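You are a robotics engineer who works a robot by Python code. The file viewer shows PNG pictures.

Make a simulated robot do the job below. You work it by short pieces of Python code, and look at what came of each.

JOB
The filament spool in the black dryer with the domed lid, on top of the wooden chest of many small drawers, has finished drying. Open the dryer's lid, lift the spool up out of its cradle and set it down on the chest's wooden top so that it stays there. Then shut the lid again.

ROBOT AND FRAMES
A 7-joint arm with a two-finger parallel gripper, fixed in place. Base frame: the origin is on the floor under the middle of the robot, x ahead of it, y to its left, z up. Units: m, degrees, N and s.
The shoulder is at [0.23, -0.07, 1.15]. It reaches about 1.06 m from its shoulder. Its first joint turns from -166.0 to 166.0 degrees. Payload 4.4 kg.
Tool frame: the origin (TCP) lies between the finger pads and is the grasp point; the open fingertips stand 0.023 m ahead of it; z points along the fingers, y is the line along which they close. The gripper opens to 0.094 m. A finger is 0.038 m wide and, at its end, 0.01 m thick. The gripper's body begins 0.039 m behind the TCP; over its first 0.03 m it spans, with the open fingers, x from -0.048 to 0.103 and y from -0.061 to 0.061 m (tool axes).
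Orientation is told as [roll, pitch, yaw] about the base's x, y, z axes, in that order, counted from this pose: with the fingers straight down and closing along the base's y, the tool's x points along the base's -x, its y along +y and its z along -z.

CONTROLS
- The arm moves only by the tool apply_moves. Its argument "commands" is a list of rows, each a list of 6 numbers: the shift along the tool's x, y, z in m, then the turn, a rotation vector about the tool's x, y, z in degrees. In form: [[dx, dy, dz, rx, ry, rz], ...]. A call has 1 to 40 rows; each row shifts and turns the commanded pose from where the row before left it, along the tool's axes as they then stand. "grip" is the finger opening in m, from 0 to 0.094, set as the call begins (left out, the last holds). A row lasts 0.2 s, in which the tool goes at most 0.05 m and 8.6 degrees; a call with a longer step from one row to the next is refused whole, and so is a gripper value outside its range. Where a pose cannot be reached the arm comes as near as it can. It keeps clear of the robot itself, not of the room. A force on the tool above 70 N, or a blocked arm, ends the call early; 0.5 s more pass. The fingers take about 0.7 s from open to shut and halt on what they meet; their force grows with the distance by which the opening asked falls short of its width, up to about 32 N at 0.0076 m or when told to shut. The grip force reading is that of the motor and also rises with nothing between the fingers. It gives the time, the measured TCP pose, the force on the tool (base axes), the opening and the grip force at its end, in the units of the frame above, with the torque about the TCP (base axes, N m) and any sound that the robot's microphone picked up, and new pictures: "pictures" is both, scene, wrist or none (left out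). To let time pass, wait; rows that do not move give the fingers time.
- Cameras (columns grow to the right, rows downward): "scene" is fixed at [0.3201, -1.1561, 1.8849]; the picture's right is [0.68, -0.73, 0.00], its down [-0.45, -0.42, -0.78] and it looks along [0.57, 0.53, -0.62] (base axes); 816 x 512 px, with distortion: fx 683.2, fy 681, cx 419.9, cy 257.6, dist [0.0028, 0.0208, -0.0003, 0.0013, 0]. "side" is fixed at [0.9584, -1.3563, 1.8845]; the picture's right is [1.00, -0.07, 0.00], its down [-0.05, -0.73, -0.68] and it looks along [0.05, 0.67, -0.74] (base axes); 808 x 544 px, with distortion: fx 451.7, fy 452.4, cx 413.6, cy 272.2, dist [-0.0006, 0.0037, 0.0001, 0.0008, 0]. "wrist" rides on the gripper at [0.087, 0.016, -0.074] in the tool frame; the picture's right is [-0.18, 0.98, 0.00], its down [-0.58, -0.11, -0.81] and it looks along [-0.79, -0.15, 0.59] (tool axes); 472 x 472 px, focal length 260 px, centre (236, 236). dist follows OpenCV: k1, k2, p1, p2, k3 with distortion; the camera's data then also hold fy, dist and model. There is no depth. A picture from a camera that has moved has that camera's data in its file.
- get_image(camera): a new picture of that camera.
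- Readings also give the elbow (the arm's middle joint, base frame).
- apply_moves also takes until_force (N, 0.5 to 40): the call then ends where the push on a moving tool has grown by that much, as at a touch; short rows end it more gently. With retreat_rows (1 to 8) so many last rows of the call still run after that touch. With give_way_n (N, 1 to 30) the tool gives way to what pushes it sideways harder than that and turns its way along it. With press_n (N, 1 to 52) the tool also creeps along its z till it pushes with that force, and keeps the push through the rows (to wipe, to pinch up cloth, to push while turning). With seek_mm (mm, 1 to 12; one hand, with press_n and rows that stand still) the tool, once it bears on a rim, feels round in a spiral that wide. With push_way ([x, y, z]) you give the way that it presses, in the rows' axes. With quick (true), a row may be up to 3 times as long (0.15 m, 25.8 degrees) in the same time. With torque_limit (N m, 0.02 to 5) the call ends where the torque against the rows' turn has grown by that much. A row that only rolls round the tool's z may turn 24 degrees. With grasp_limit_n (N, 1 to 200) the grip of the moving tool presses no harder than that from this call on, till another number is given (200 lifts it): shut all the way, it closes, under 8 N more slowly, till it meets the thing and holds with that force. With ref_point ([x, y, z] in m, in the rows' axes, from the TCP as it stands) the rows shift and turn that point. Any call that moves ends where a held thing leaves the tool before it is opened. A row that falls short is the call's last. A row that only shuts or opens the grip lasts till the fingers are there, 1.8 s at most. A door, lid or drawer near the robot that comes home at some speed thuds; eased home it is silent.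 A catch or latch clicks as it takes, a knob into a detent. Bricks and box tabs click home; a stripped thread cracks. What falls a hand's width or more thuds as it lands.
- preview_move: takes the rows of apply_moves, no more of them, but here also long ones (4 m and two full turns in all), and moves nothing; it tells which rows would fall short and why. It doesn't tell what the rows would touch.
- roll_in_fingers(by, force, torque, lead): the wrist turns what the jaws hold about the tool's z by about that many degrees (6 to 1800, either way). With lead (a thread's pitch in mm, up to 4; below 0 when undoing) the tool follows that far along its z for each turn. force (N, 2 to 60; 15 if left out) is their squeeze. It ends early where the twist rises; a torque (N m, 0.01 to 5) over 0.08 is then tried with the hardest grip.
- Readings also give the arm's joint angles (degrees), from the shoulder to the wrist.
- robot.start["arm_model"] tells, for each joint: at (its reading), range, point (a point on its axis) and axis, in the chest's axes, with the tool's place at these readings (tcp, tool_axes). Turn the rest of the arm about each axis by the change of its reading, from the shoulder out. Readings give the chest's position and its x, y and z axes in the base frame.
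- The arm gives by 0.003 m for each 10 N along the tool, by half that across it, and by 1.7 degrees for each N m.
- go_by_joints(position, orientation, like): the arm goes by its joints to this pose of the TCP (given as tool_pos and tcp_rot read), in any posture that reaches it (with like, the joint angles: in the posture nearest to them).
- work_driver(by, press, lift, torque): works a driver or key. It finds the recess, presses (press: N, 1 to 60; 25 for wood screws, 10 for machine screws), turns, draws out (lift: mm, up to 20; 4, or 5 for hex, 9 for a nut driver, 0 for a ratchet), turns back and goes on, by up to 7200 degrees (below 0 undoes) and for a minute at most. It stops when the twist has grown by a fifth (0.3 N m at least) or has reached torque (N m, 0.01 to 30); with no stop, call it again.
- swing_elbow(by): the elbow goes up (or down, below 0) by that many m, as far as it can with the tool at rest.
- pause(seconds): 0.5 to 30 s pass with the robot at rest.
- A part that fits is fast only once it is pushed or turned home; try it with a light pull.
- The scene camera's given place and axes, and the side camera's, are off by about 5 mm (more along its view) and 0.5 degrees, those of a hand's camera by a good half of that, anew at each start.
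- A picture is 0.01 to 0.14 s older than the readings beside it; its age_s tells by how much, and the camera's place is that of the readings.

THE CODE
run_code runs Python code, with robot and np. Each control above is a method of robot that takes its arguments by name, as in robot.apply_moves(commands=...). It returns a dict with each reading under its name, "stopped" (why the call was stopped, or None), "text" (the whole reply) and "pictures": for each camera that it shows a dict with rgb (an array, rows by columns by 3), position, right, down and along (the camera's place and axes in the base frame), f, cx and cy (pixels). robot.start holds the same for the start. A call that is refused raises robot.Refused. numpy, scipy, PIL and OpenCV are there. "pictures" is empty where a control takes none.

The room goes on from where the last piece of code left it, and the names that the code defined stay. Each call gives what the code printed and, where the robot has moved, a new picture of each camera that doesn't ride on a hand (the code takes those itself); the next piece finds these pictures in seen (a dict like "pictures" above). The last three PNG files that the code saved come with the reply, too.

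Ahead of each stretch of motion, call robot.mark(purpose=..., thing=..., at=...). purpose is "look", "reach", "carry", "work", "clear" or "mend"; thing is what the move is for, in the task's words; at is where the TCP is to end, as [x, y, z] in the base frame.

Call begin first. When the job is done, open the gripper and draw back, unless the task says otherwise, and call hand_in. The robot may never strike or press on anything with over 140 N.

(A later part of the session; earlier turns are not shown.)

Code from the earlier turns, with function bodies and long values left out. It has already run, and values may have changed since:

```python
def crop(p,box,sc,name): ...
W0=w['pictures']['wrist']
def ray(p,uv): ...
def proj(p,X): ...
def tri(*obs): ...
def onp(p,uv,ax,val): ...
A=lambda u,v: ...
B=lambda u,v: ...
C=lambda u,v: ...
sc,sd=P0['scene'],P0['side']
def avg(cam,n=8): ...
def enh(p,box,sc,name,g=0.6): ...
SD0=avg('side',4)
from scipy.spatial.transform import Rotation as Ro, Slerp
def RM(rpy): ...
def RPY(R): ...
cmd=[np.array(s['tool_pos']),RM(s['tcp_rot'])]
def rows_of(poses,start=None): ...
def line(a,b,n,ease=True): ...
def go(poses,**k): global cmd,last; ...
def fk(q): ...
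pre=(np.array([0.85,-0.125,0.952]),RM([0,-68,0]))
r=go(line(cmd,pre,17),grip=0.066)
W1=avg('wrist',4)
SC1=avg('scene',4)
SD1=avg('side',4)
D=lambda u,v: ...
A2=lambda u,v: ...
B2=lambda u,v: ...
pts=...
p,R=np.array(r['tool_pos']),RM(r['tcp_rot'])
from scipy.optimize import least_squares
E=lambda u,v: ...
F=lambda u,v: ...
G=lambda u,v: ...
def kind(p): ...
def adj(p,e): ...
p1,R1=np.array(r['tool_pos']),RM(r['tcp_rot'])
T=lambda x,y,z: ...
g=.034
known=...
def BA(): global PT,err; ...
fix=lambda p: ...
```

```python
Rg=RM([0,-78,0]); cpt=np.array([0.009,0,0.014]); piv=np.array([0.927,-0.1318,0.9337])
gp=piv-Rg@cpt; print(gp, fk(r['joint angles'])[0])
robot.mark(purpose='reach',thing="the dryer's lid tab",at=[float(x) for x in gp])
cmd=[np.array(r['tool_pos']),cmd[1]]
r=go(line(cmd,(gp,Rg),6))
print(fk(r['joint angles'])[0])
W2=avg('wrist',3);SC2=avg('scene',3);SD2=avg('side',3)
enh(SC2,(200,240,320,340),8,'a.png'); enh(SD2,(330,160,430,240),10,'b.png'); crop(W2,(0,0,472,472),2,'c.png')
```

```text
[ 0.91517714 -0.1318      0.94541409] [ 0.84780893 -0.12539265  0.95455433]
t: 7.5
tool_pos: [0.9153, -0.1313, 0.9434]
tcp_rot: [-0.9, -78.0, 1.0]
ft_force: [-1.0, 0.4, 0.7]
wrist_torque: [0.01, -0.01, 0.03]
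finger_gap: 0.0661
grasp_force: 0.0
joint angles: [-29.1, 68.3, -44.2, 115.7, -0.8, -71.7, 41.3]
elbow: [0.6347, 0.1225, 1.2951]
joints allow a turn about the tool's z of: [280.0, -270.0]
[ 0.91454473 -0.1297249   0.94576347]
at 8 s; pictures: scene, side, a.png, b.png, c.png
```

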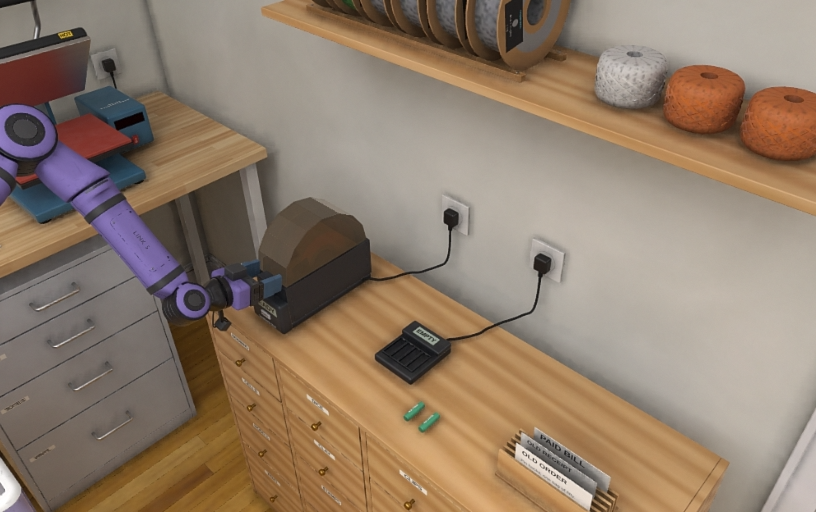

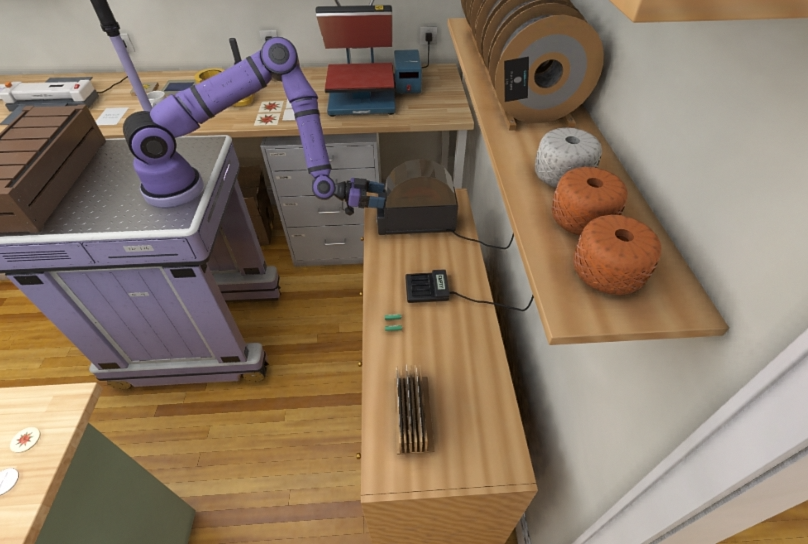

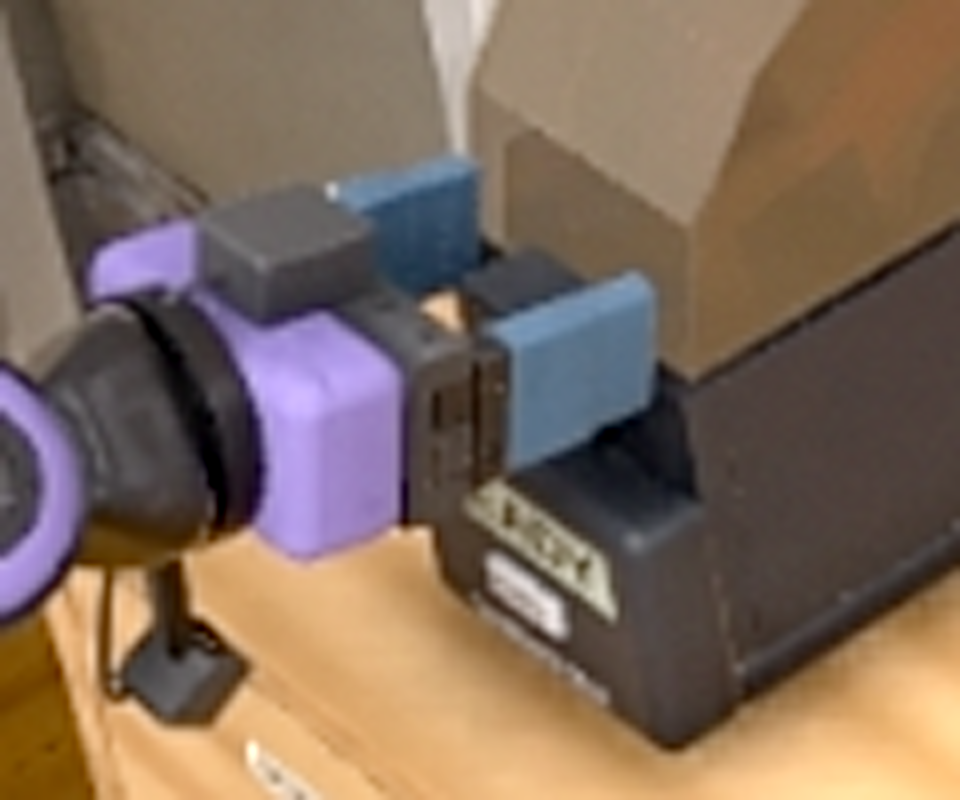

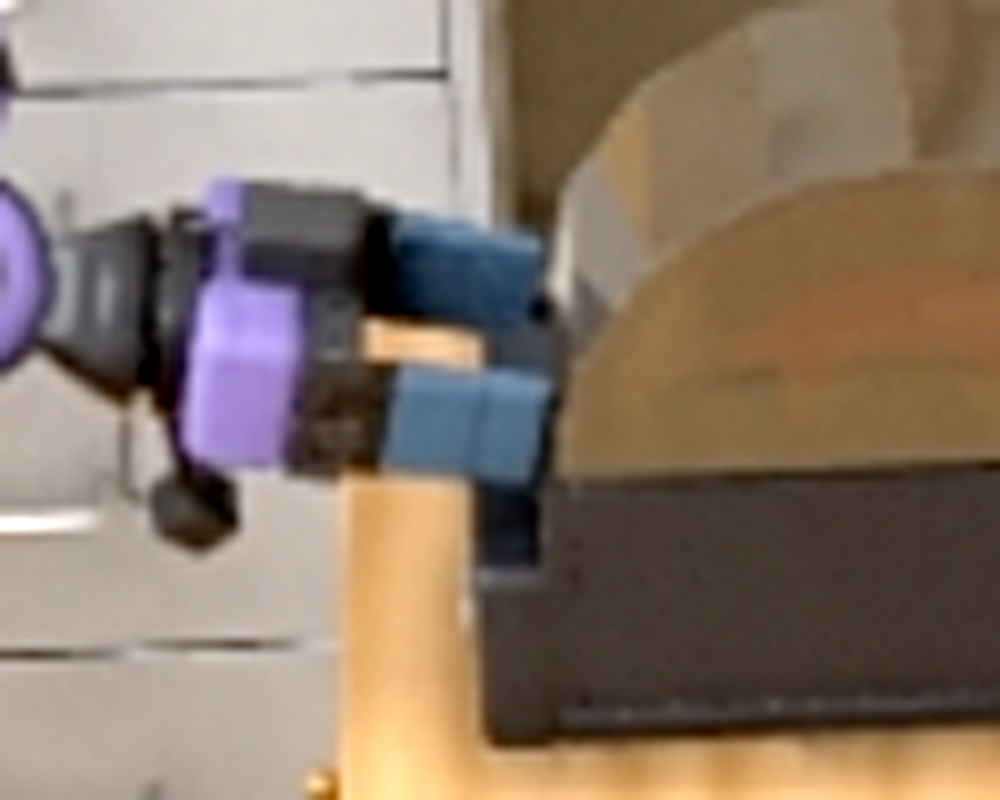

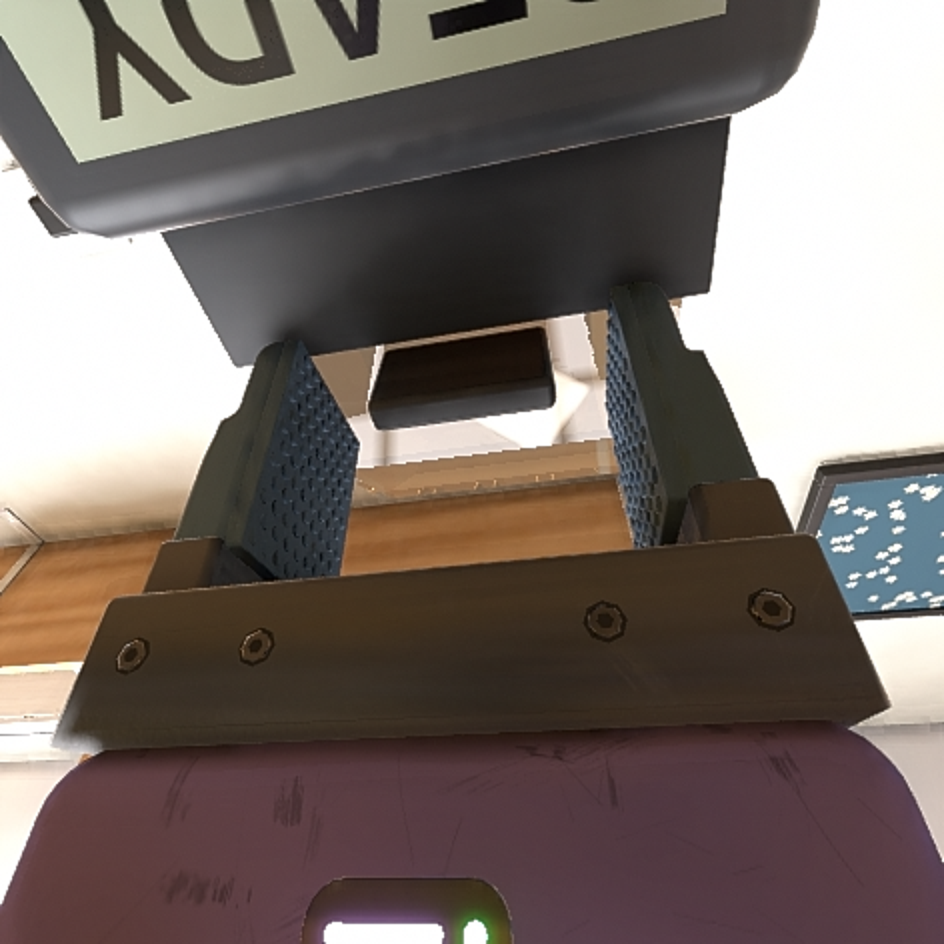

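```python
pts['tab front near top'].append((W2,C(375,431)));pts['tab front far top'].append((W2,C(555,406)))
pts['base top front near'].append((W2,C(236,366)));pts['base top front far'].append((W2,C(710,292)))
pts['disp top near'].append((W2,C(79,163)));pts['disp top far'].append((W2,C(726,14)))
BA()
robot.mark(purpose='work',thing="the dryer's lid",at=[1.24,-0.132,1.185])
r=go([tuple(cmd)],grip=0.0,grasp_limit_n=11)
H=np.array([1.183,-0.1325,0.927])
def arc(al,R=None,c=None):
    R=Rg if R is None else R; c=cpt if c is None else c
    d=piv-H; d[1]=0
    X=H+Ro.from_euler('y',al,degrees=True).apply(d); X[1]=piv[1]+(H[1]-piv[1])*(X[0]-piv[0])/(H[0]-piv[0])
    return (X-R@c,R)
if 0.034<r['finger_gap']<0.044:
    r=go([arc(a) for a in [0.7,2,4,7,10.5,14.5,19,24,29,34,38.5,42.5,45]])
    W3=avg('wrist',3);SC3=avg('scene',3);SD3=avg('side',3)
    enh(SC3,(220,130,420,340),5,'a.png'); enh(SD3,(350,110,490,245),7,'b.png'); crop(W3,(0,0,472,472),2,'c.png')
```

```text
scene [ 1.4 -0.5  4.5] [ 0.2  -0.17  0.35]
side [-0.9 -0.1 -3.8] [-0.02 -0.17 -0.15]
wrist [ 1.2 -3.   5.4] [-0.35  0.12  0.2 ]
base top front near [ 0.9404 -0.1855  0.9265] [0.002, 0.0017, 0.0024, 0.0017, 0.0016]
base top front far [ 0.9365 -0.0777  0.9254] [0.0009, 0.0025, 0.0018, 0.0015]
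tab front near top [ 0.9193 -0.1504  0.9373] [0.0011, 0.0004, 0.0003, 0.001, 0.0009]
tab front far top [ 0.9195 -0.1115  0.9372] [0.0007, 0.0005, 0.0005, 0.002, 0.0019]
disp top near [ 0.9113 -0.1739  0.8795] [0.0008, 0.0007, 0.0031, 0.0026]
disp top far [ 0.908  -0.089   0.8799] [0.0005, 0.0012, 0.0017, 0.001]
plug1 [ 1.3574 -0.2864  0.9471] [0.0007, 0.0007]
plug2 [ 1.3574 -0.5518  0.9482] [0.0005, 0.0005]
base top back near [ 1.1814 -0.1866  0.929 ] [0.001, 0.001]
base top back far [ 1.1858 -0.0808  0.9235] [0.0001, 0.0001]
chest far front [0.8626 0.0759 0.7971] [0.0045, 0.0025, 0.0037]
chest near back [ 1.256  -1.0492  0.8084] [0.0001, 0.0001]
chest far back [1.2599 0.0671 0.8026] [0.0, 0.0]
shelf far front [1.1509 0.0624 1.4175] [0.0007, 0.0007]
bat1 [ 0.9497 -0.5487  0.8138] [0.0003, 0.0004, 0.0005]
bat2 [ 0.9497 -0.5885  0.8127] [0.0008, 0.0005, 0.0004]
tab back near top [ 0.9439 -0.1469  0.9338] [0.0013, 0.0013]
lid v1 near [ 0.9515 -0.1791  0.9734] [0.0009, 0.0005, 0.0007]
lid v1 far [ 0.9495 -0.0834  0.9722] [0.0012, 0.0016, 0.001]
t: 9.7
tool_pos: [0.9154, -0.1313, 0.9436]
tcp_rot: [0.4, -77.8, -0.4]
ft_force: [1.0, -0.5, 0.3]
mean force: [-0.35, -0.08, 0.02]
wrist_torque: [-0.03, -0.03, 0.0]
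finger_gap: 0.0401
grasp_force: 9.6
joint angles: [-29.3, 68.4, -44.4, 115.7, -0.9, -71.5, 41.9]
elbow: [0.6309, 0.122, 1.2935]
joints allow a turn about the tool's z of: [280.0, -270.0]
t: 12.7
tool_pos: [0.9945, -0.1305, 1.1252]
tcp_rot: [0.1, -77.6, -0.2]
ft_force: [-1.9, 1.8, -1.0]
wrist_torque: [0.03, 0.12, -0.04]
finger_gap: 0.0399
grasp_force: 9.7
joint angles: [-30.4, 52.2, -51.2, 106.9, -16.6, -51.3, 47.2]
elbow: [0.5773, 0.095, 1.4159]
joints allow a turn about the tool's z of: [310.0, -300.0]
at 13 s; pictures: scene, side, a.png, b.png, c.png
```

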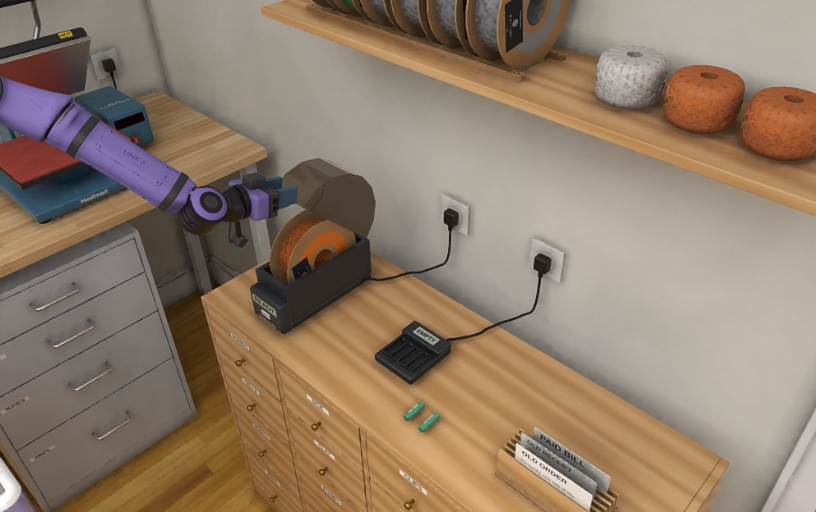

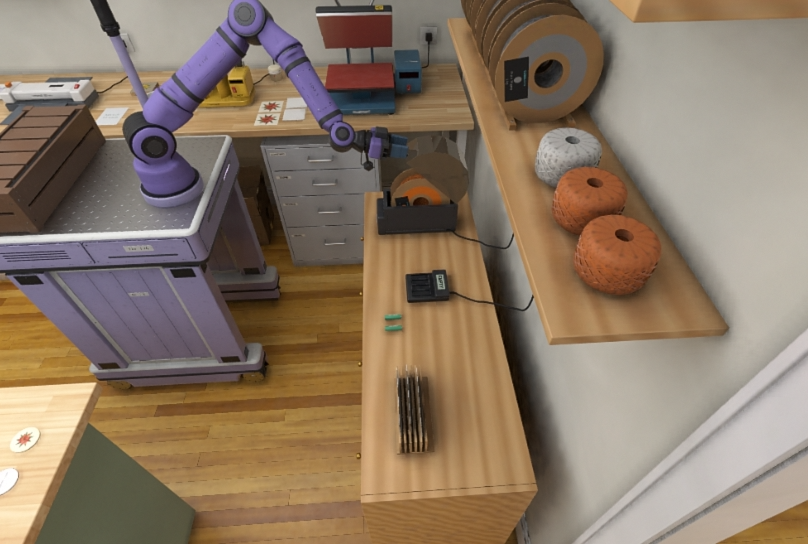

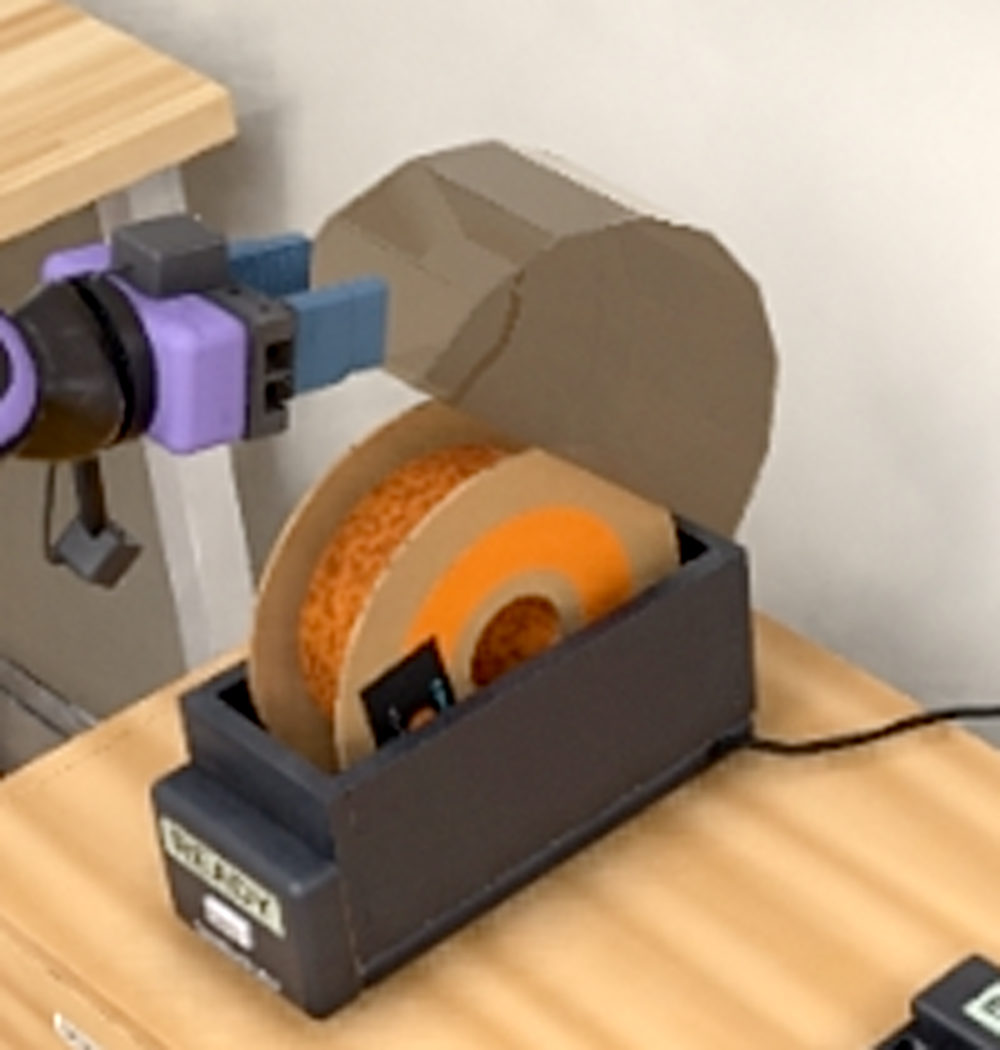

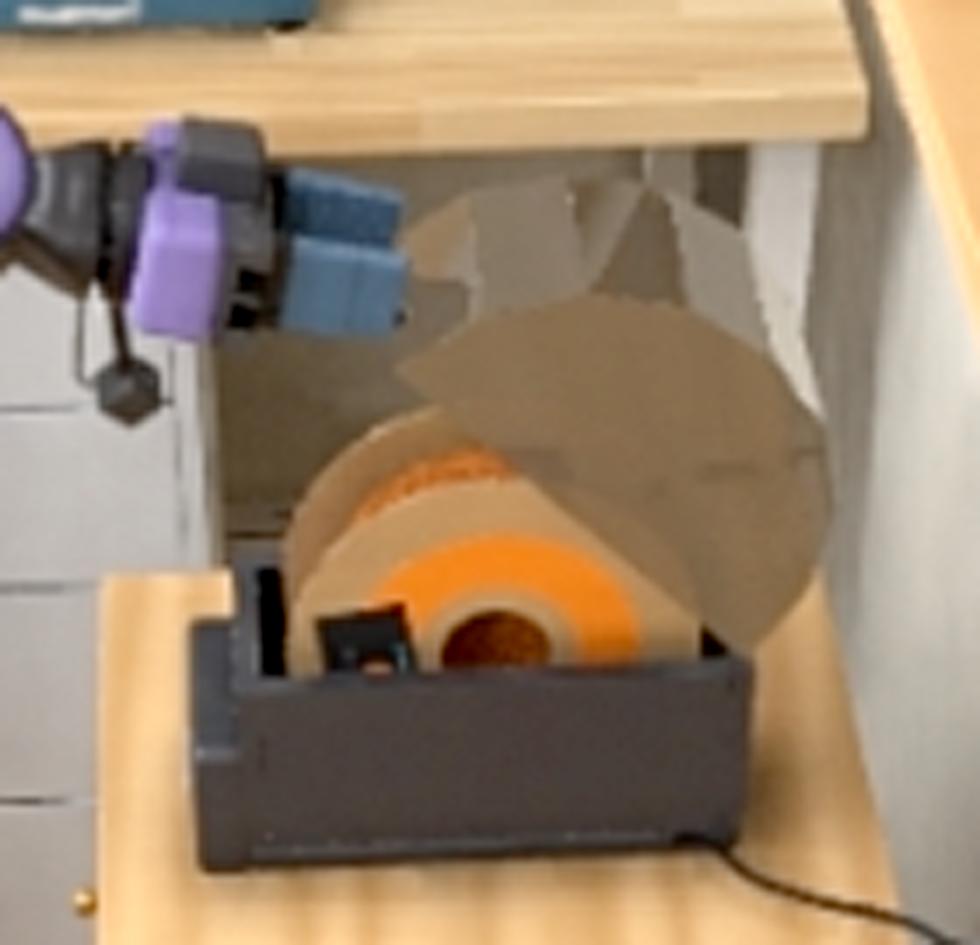

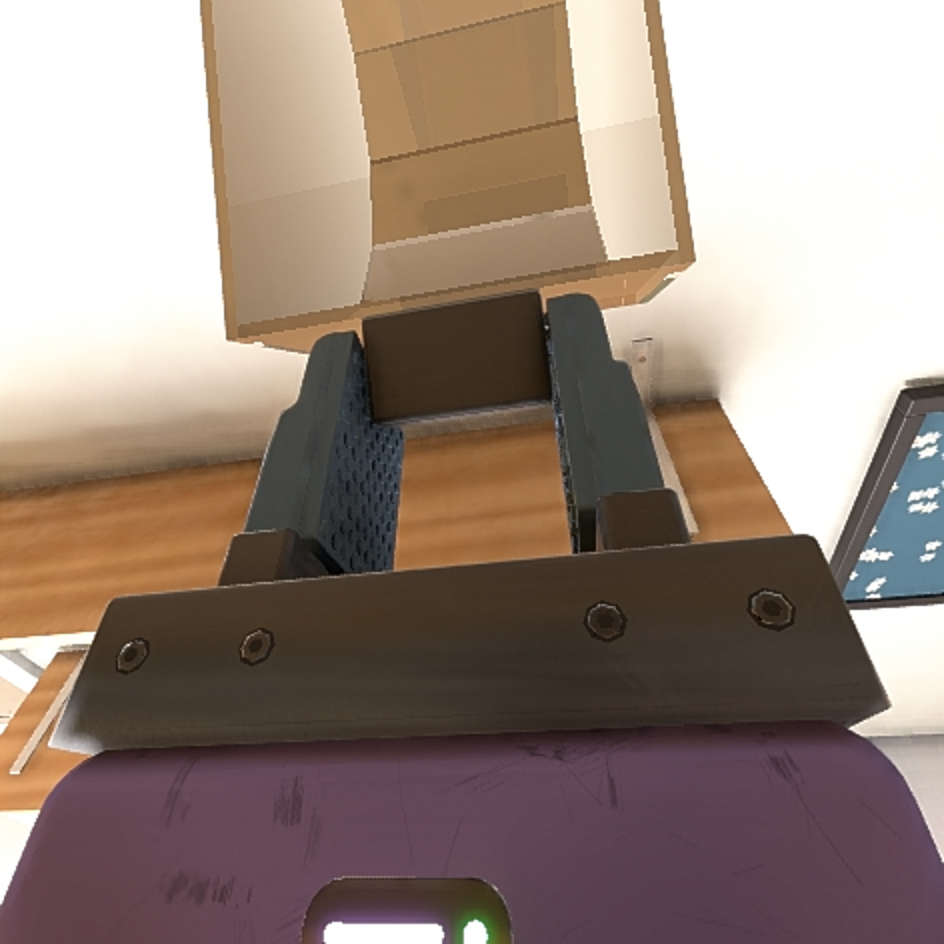

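```python
H[1]=-0.1315
r=go([arc(a) for a in [47.5,51.5,56.5,62,67.5,73,78,82.5,86,88.5,90]])
W4=avg('wrist',2)
if r['stopped'] is None and r['finger_gap']>0.035 and np.linalg.norm(r['ft_force'])<5:
    r=go([arc(a) for a in np.arange(91,111,1.0)],until_force=2.5)
W5=avg('wrist',3);SC5=avg('scene',3);SD5=avg('side',3)
enh(SC5,(240,100,460,340),4.5,'a.png'); enh(SD5,(365,100,515,245),7,'b.png'); crop(np.hstack([W4['rgb'],W5['rgb']]),(0,0,944,472),1.6,'c.png')
```

```text
t: 15.2
tool_pos: [1.1792, -0.1292, 1.191]
tcp_rot: [0.0, -77.5, -0.1]
ft_force: [-1.1, 0.3, -10.3]
wrist_torque: [0.02, 0.15, -0.17]
finger_gap: 0.0398
grasp_force: 9.5
joint angles: [-16.8, 59.5, -43.2, 67.3, -32.4, -26.8, 64.1]
elbow: [0.638, 0.022, 1.3601]
joints allow a turn about the tool's z of: [330.0, -320.0]
at 15 s; pictures: scene, side, a.png, b.png, c.png
```

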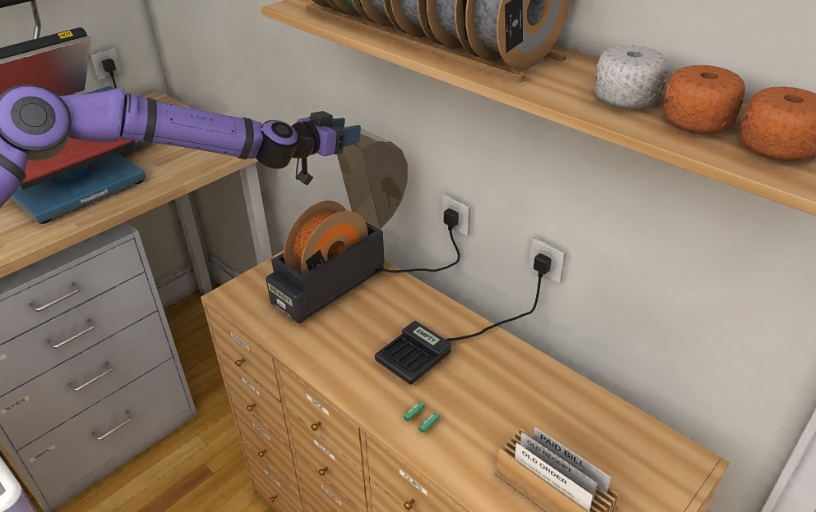

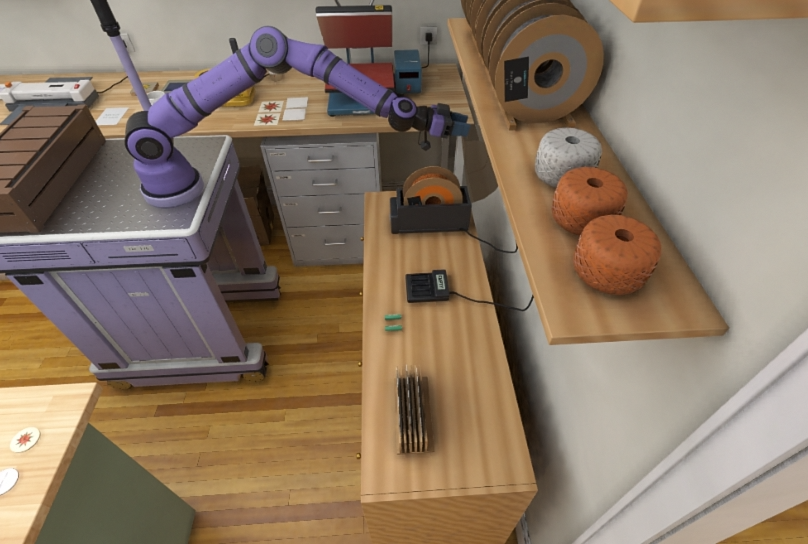

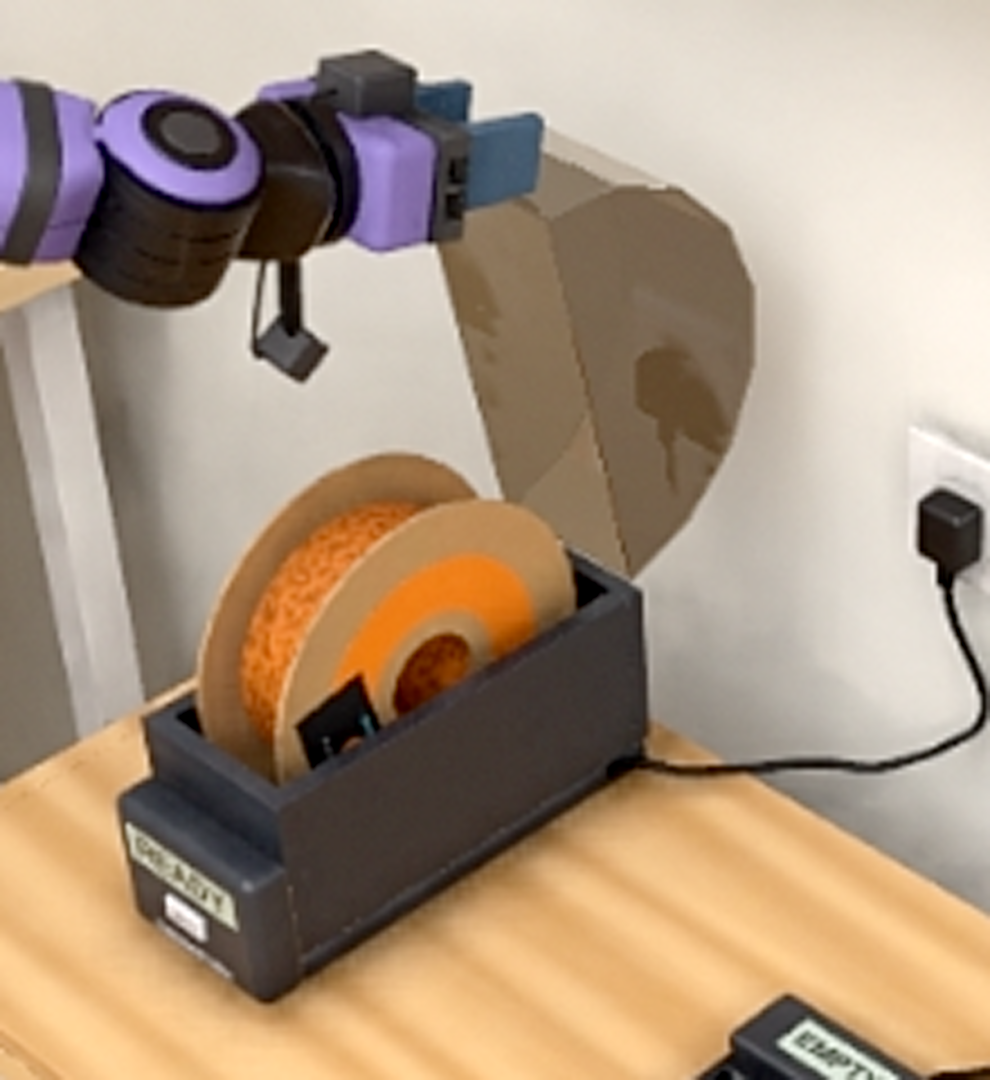

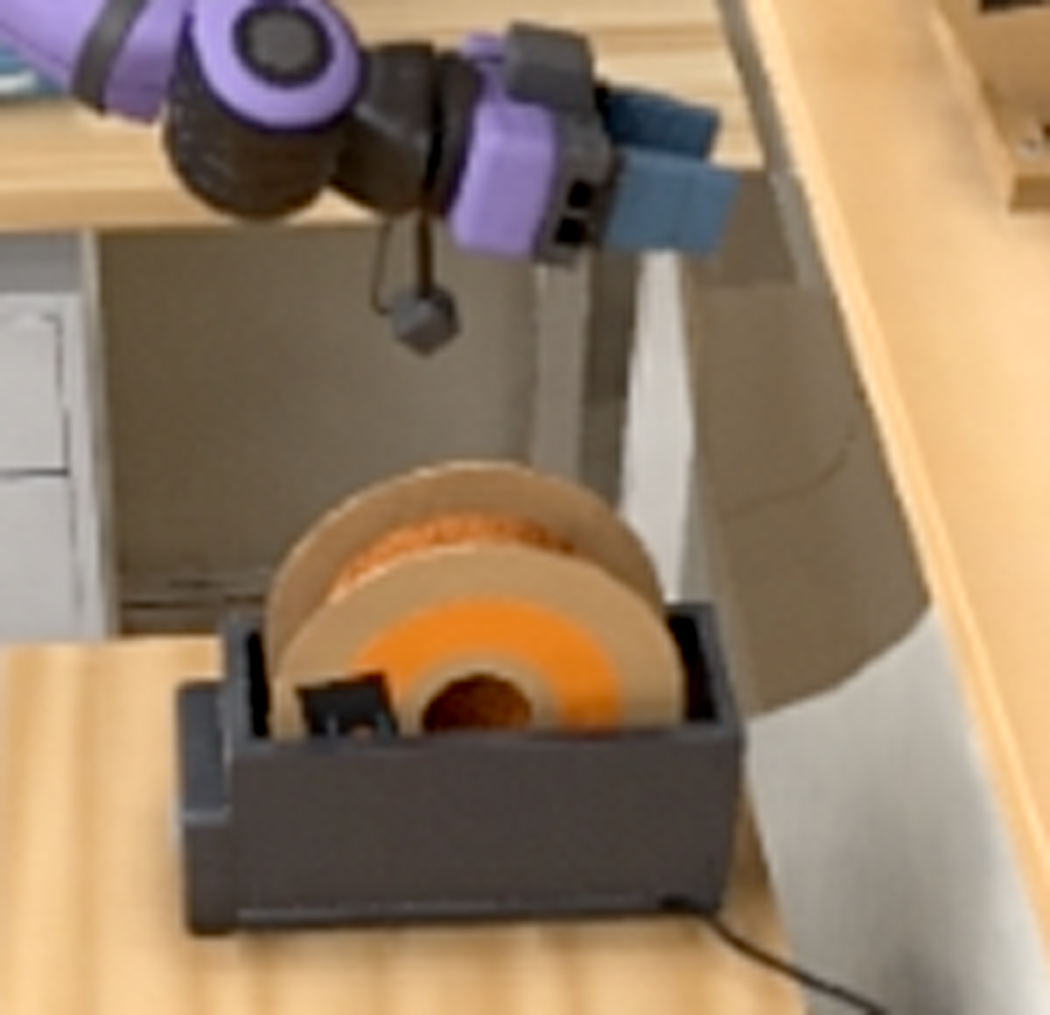

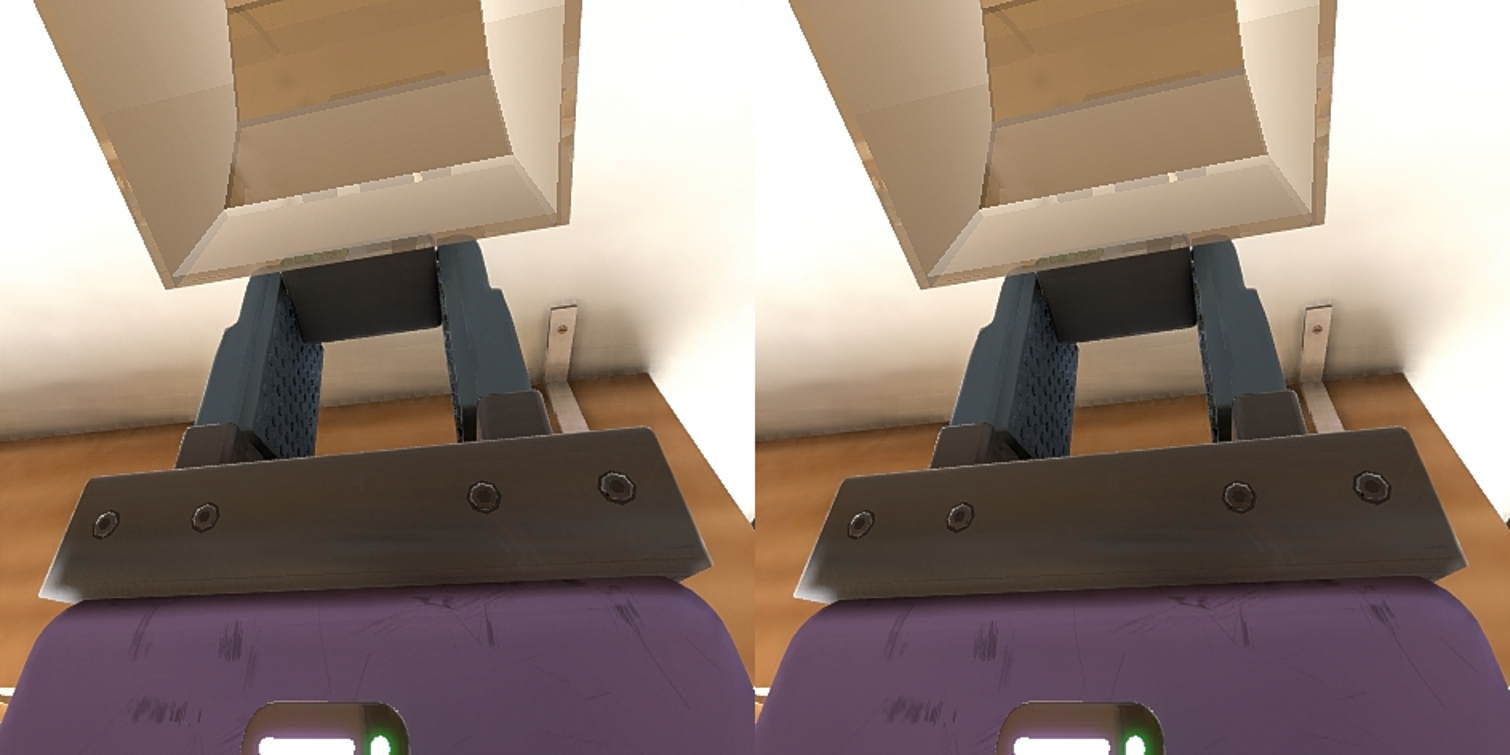

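```python
A5=lambda u,v:(240+u/4.5-.5,100+v/4.5-.5);B5=lambda u,v:(365+u/7-.5,100+v/7-.5)
A3=lambda u,v:(220+u/5-.5,130+v/5-.5);B3=lambda u,v:(350+u/7-.5,110+v/7-.5)
fs,fd=fix(sc),fix(sd)
print('at 45 deg')
for n,a,b in [('top front near',(333,792),(243,690)),('top back near',(747,552),(752,660)),('top front far',(180,697),(233,560)),('bottom front near',(322,1017),(202,868)),('bottom back near',(755,735),(740,842))]:
    print(n,tri((fs,A3(*a)),(fd,B3(*b))))
print('lid corner near',tri((fix(W3),C(227,340)),(fd,B3(394,372))))
print('now')
for n,a,b in [('top front near',(281,803),(236,752)),('top back near',(641,590),(744,735)),('top front far',(143,716),(226,614)),('bottom front near',(268,1001),(188,932)),('bottom back near',(648,752),(727,910))]:
    print(n,tri((fs,A5(*a)),(fd,B5(*b))))
C5=lambda u,v:(u/1.6-.5,v/1.6-.5)
print('lid corner near',tri((fix(W5),C5(166,290)),(fd,B5(688,289)),(fs,A5(550,220))))
print('lid hinge corner near',tri((fd,B5(746,720)),(fs,A5(631,583))))
for nm,Wk,cc,a,b in [('closed',W1,G,(120,247),(828,115)),('45',W3,C,(227,340),(694,261)),('now',W5,C5,(166,290),(569,223))]:
    print(nm,onp(fix(Wk),cc(*a),1,-0.1805),onp(fix(Wk),cc(*b),1,-0.0815))
o=np.hstack([SD3['rgb'][170:250,365:490],SD5['rgb'][170:250,365:490]]);enh({'rgb':np.vstack([SD0['rgb'][180:245,365:490],SD3['rgb'][180:245,365:490],SD5['rgb'][180:245,365:490]])},(0,0,125,195),7,'b.png')
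enh({'rgb':np.vstack([SC3['rgb'][210:340,240:400],SC5['rgb'][210:340,240:400]])},(0,0,160,260),6,'a.png')
```

```text
at 45 deg
top front near (array([ 0.9393, -0.1848,  0.9284]), [0.0009, 0.0009])
top back near (array([ 1.1808, -0.1875,  0.9301]), [0.003, 0.003])
top front far (array([ 0.9366, -0.0787,  0.9244]), [0.001, 0.001])
bottom front near (array([ 0.9131, -0.1863,  0.8155]), [0.0005, 0.0005])
bottom back near (array([ 1.1843, -0.1811,  0.8104]), [0.0013, 0.0013])
lid corner near (array([ 1.0132, -0.1803,  1.0986]), [0.0015, 0.0015])
now
top front near (array([ 0.9858, -0.1806,  0.9261]), [0.0002, 0.0002])
top back near (array([ 1.229 , -0.1834,  0.9254]), [0.0003, 0.0003])
top front far (array([ 0.9855, -0.0708,  0.9234]), [0.0009, 0.0009])
bottom front near (array([ 0.9587, -0.1833,  0.8146]), [0.0001, 0.0001])
bottom back near (array([ 1.2318, -0.1797,  0.8102]), [0.0007, 0.0007])
lid corner near (array([ 1.1846, -0.1791,  1.1645]), [0.0009, 0.0014, 0.0011])
lid hinge corner near (array([ 1.2315, -0.1728,  0.9246]), [0.0007, 0.0007])
closed [ 0.9435 -0.1805  0.9281] [ 0.9406 -0.0815  0.9269]
45 [ 1.0148 -0.1805  1.1005] [ 1.0106 -0.0815  1.0982]
now [ 1.1879 -0.1805  1.1663] [ 1.1818 -0.0815  1.1623]
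at 15 s; pictures: b.png, a.png
```

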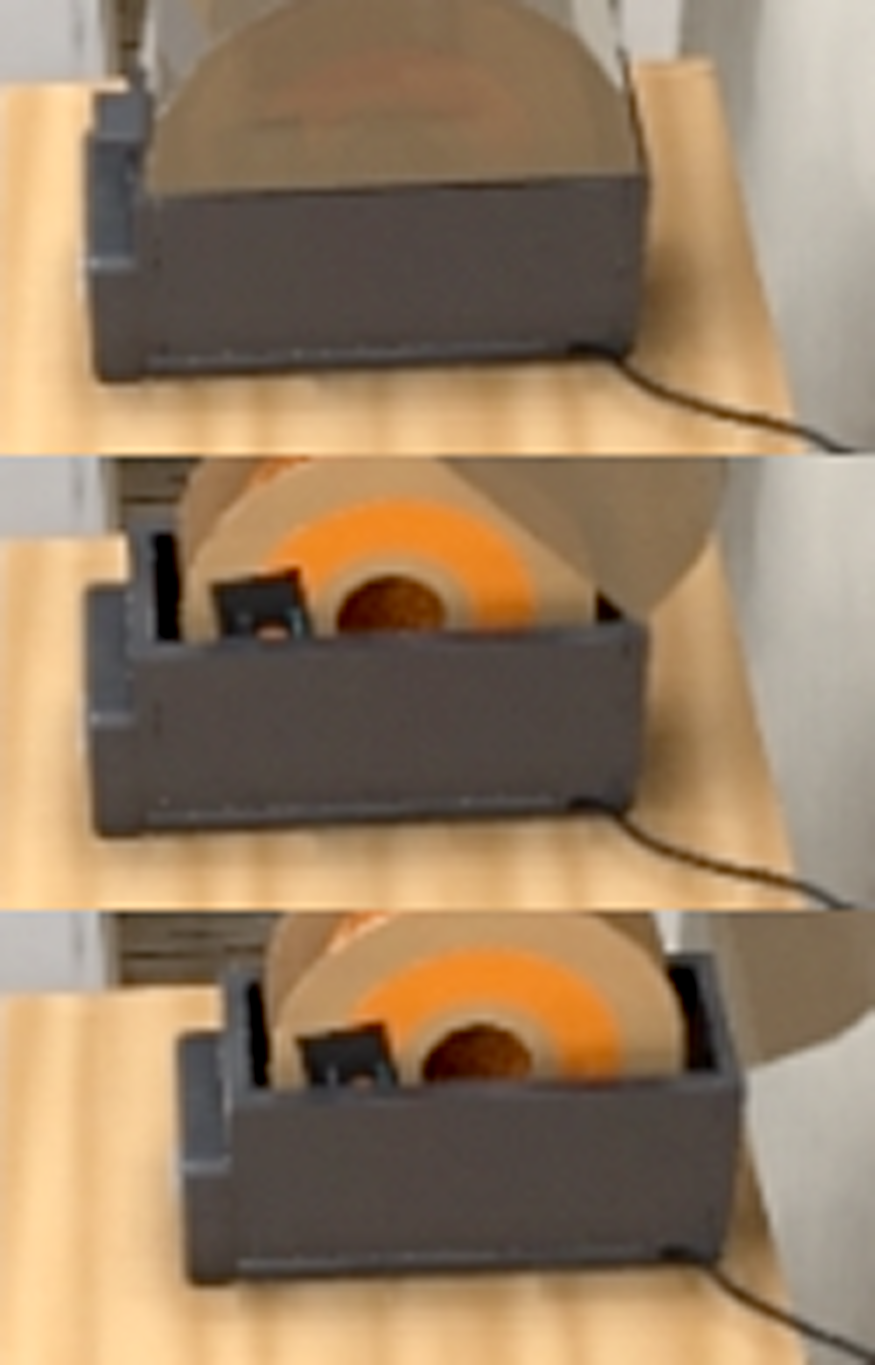

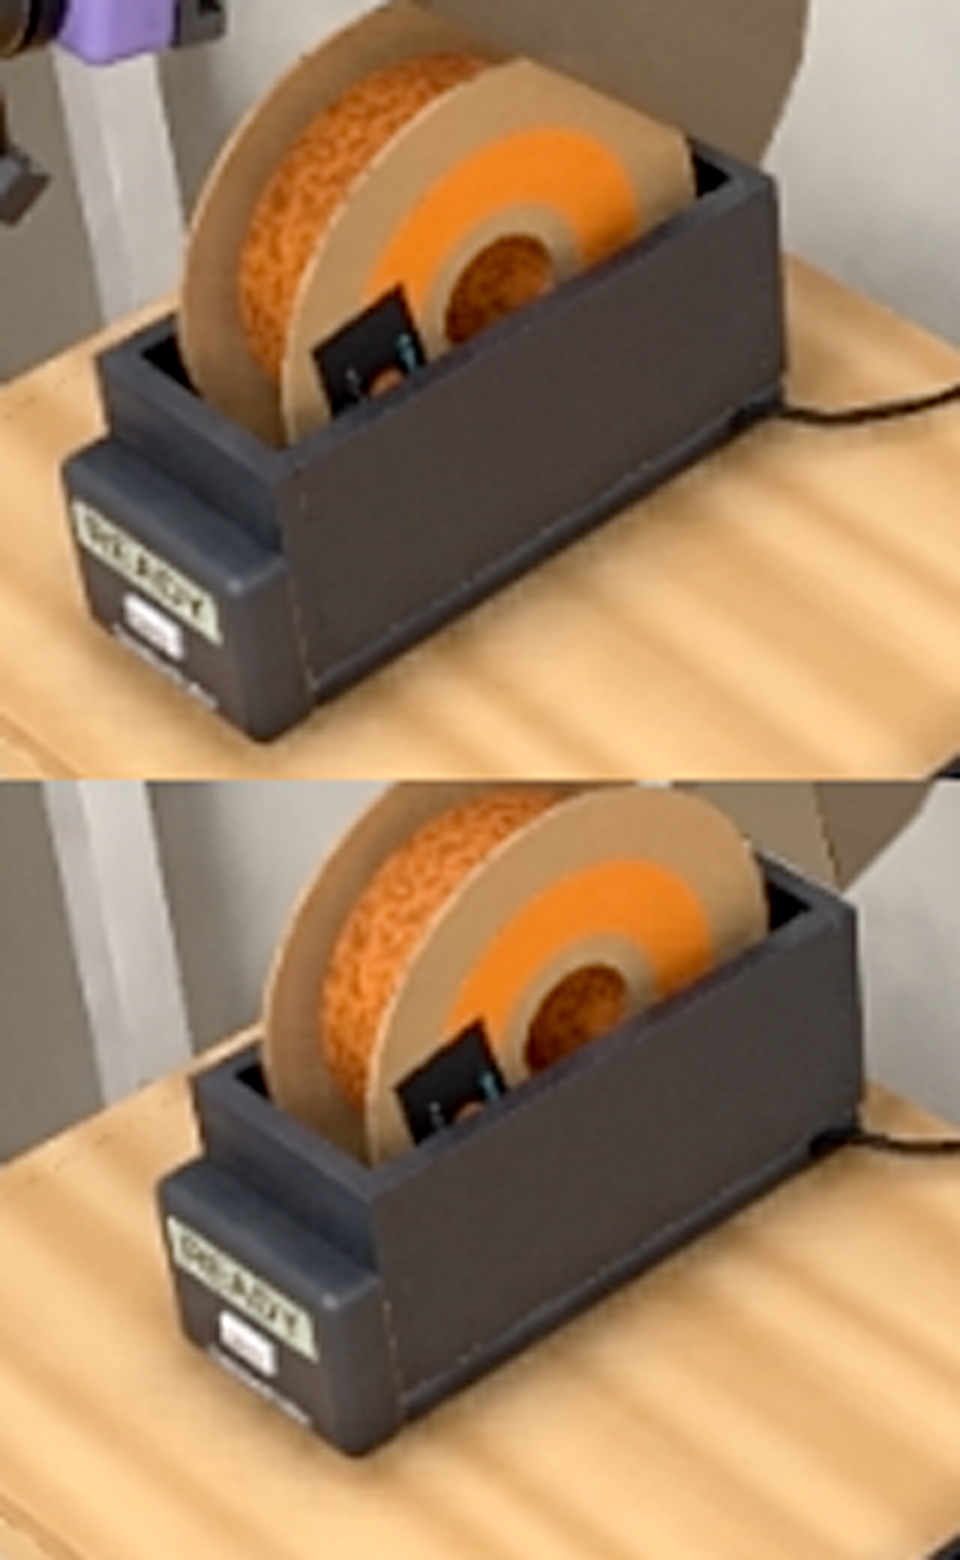

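```python
robot.mark(purpose='mend',thing="the dryer",at=[1.132,-0.132,1.191])
r=robot.pause(seconds=0.8);print(r['text']);print(cmd[0],fk(r['joint angles'])[0])
W6=avg('wrist',2)
crop(np.vstack([W5['rgb'][120:250,80:380],W6['rgb'][120:250,80:380]]),(0,0,300,260),4,'c.png')
```

```text
t: 16.0
tool_pos: [1.1793, -0.1295, 1.1912]
tcp_rot: [0.0, -77.6, 0.0]
ft_force: [-0.8, 1.4, -14.3]
mean force: [-1.21, 0.97, -12.82]
wrist_torque: [0.0, 0.18, -0.04]
finger_gap: 0.0399
grasp_force: 9.6
joint angles: [-16.8, 59.5, -43.2, 67.3, -32.3, -27.0, 64.0]
elbow: [0.638, 0.022, 1.3601]
chest position: [0.2326, -0.0009, 1.1495]
chest axes: [[1.0, 0.0, -0.0022], [0.0, 1.0, 0.0002], [0.0022, -0.0002, 1.0]]
[ 1.17787714 -0.13149215  1.19471409] [ 1.17678992 -0.12718483  1.19419998]
at 16 s; pictures: scene, side, c.png
```

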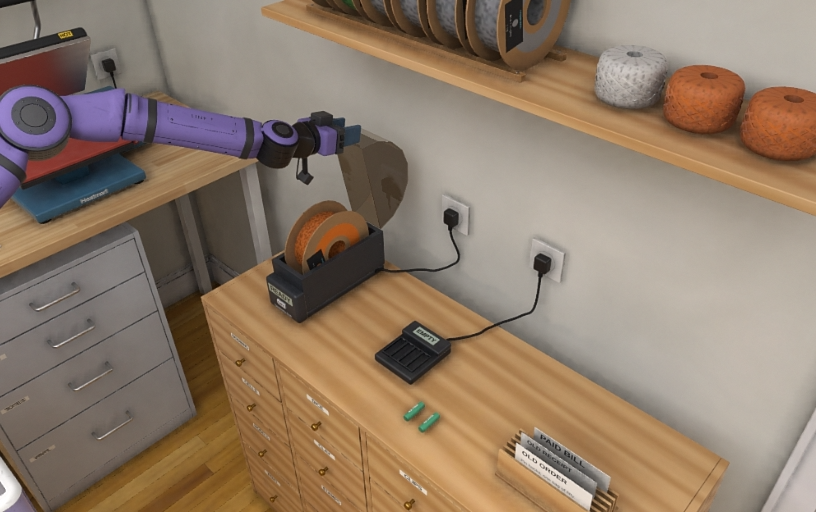

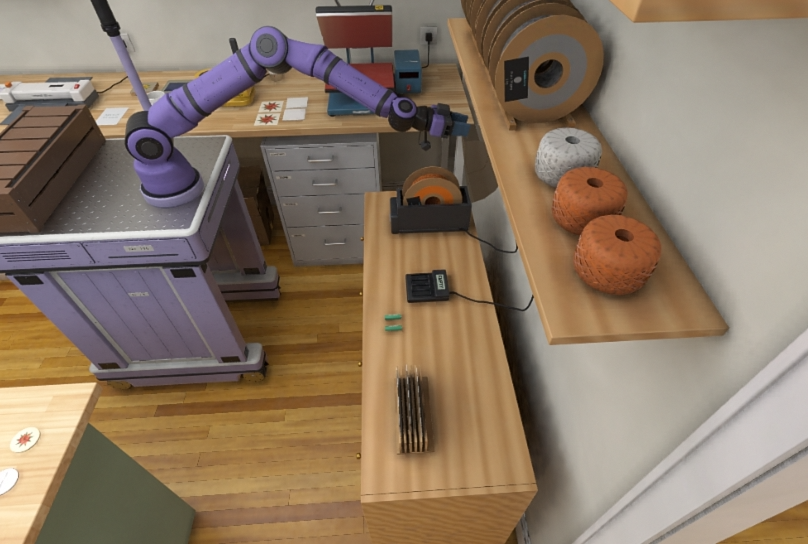

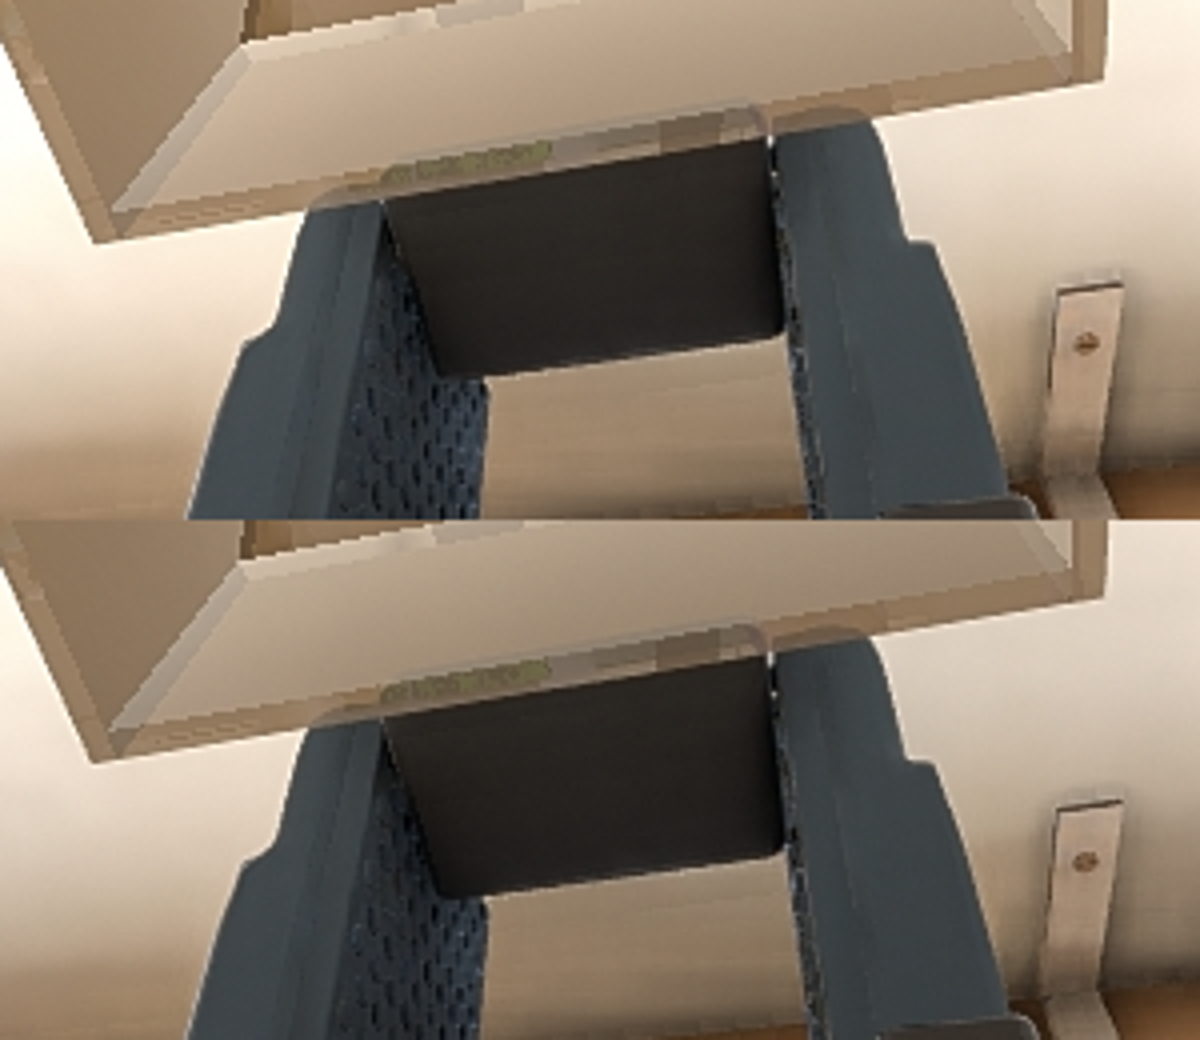

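```python
tgt=(cmd[0]+np.array([-0.0015,0.0008,-0.004]),Rg)
robot.mark(purpose='mend',thing="the dryer's lid",at=[float(x) for x in tgt[0]])
r=go(line(cmd,tgt,2)+[tgt]*3)
W6=avg('wrist',2);SC6=avg('scene',4);SD6=avg('side',4)
enh(SC6,(255,185,400,330),7,'a.png'); enh(SD6,(380,155,490,245),9,'b.png')
```

```text
t: 17.1
tool_pos: [1.1774, -0.1299, 1.1915]
tcp_rot: [-0.1, -78.1, -0.1]
ft_force: [2.1, -1.9, -1.0]
mean force: [0.76, -0.59, -3.35]
wrist_torque: [0.02, -0.07, -0.1]
finger_gap: 0.0401
grasp_force: 9.4
joint angles: [-17.0, 59.6, -43.6, 67.6, -31.3, -27.5, 63.3]
elbow: [0.6379, 0.0231, 1.3598]
joints allow a turn about the tool's z of: [330.0, -320.0]
at 17 s; pictures: scene, side, a.png, b.png
```

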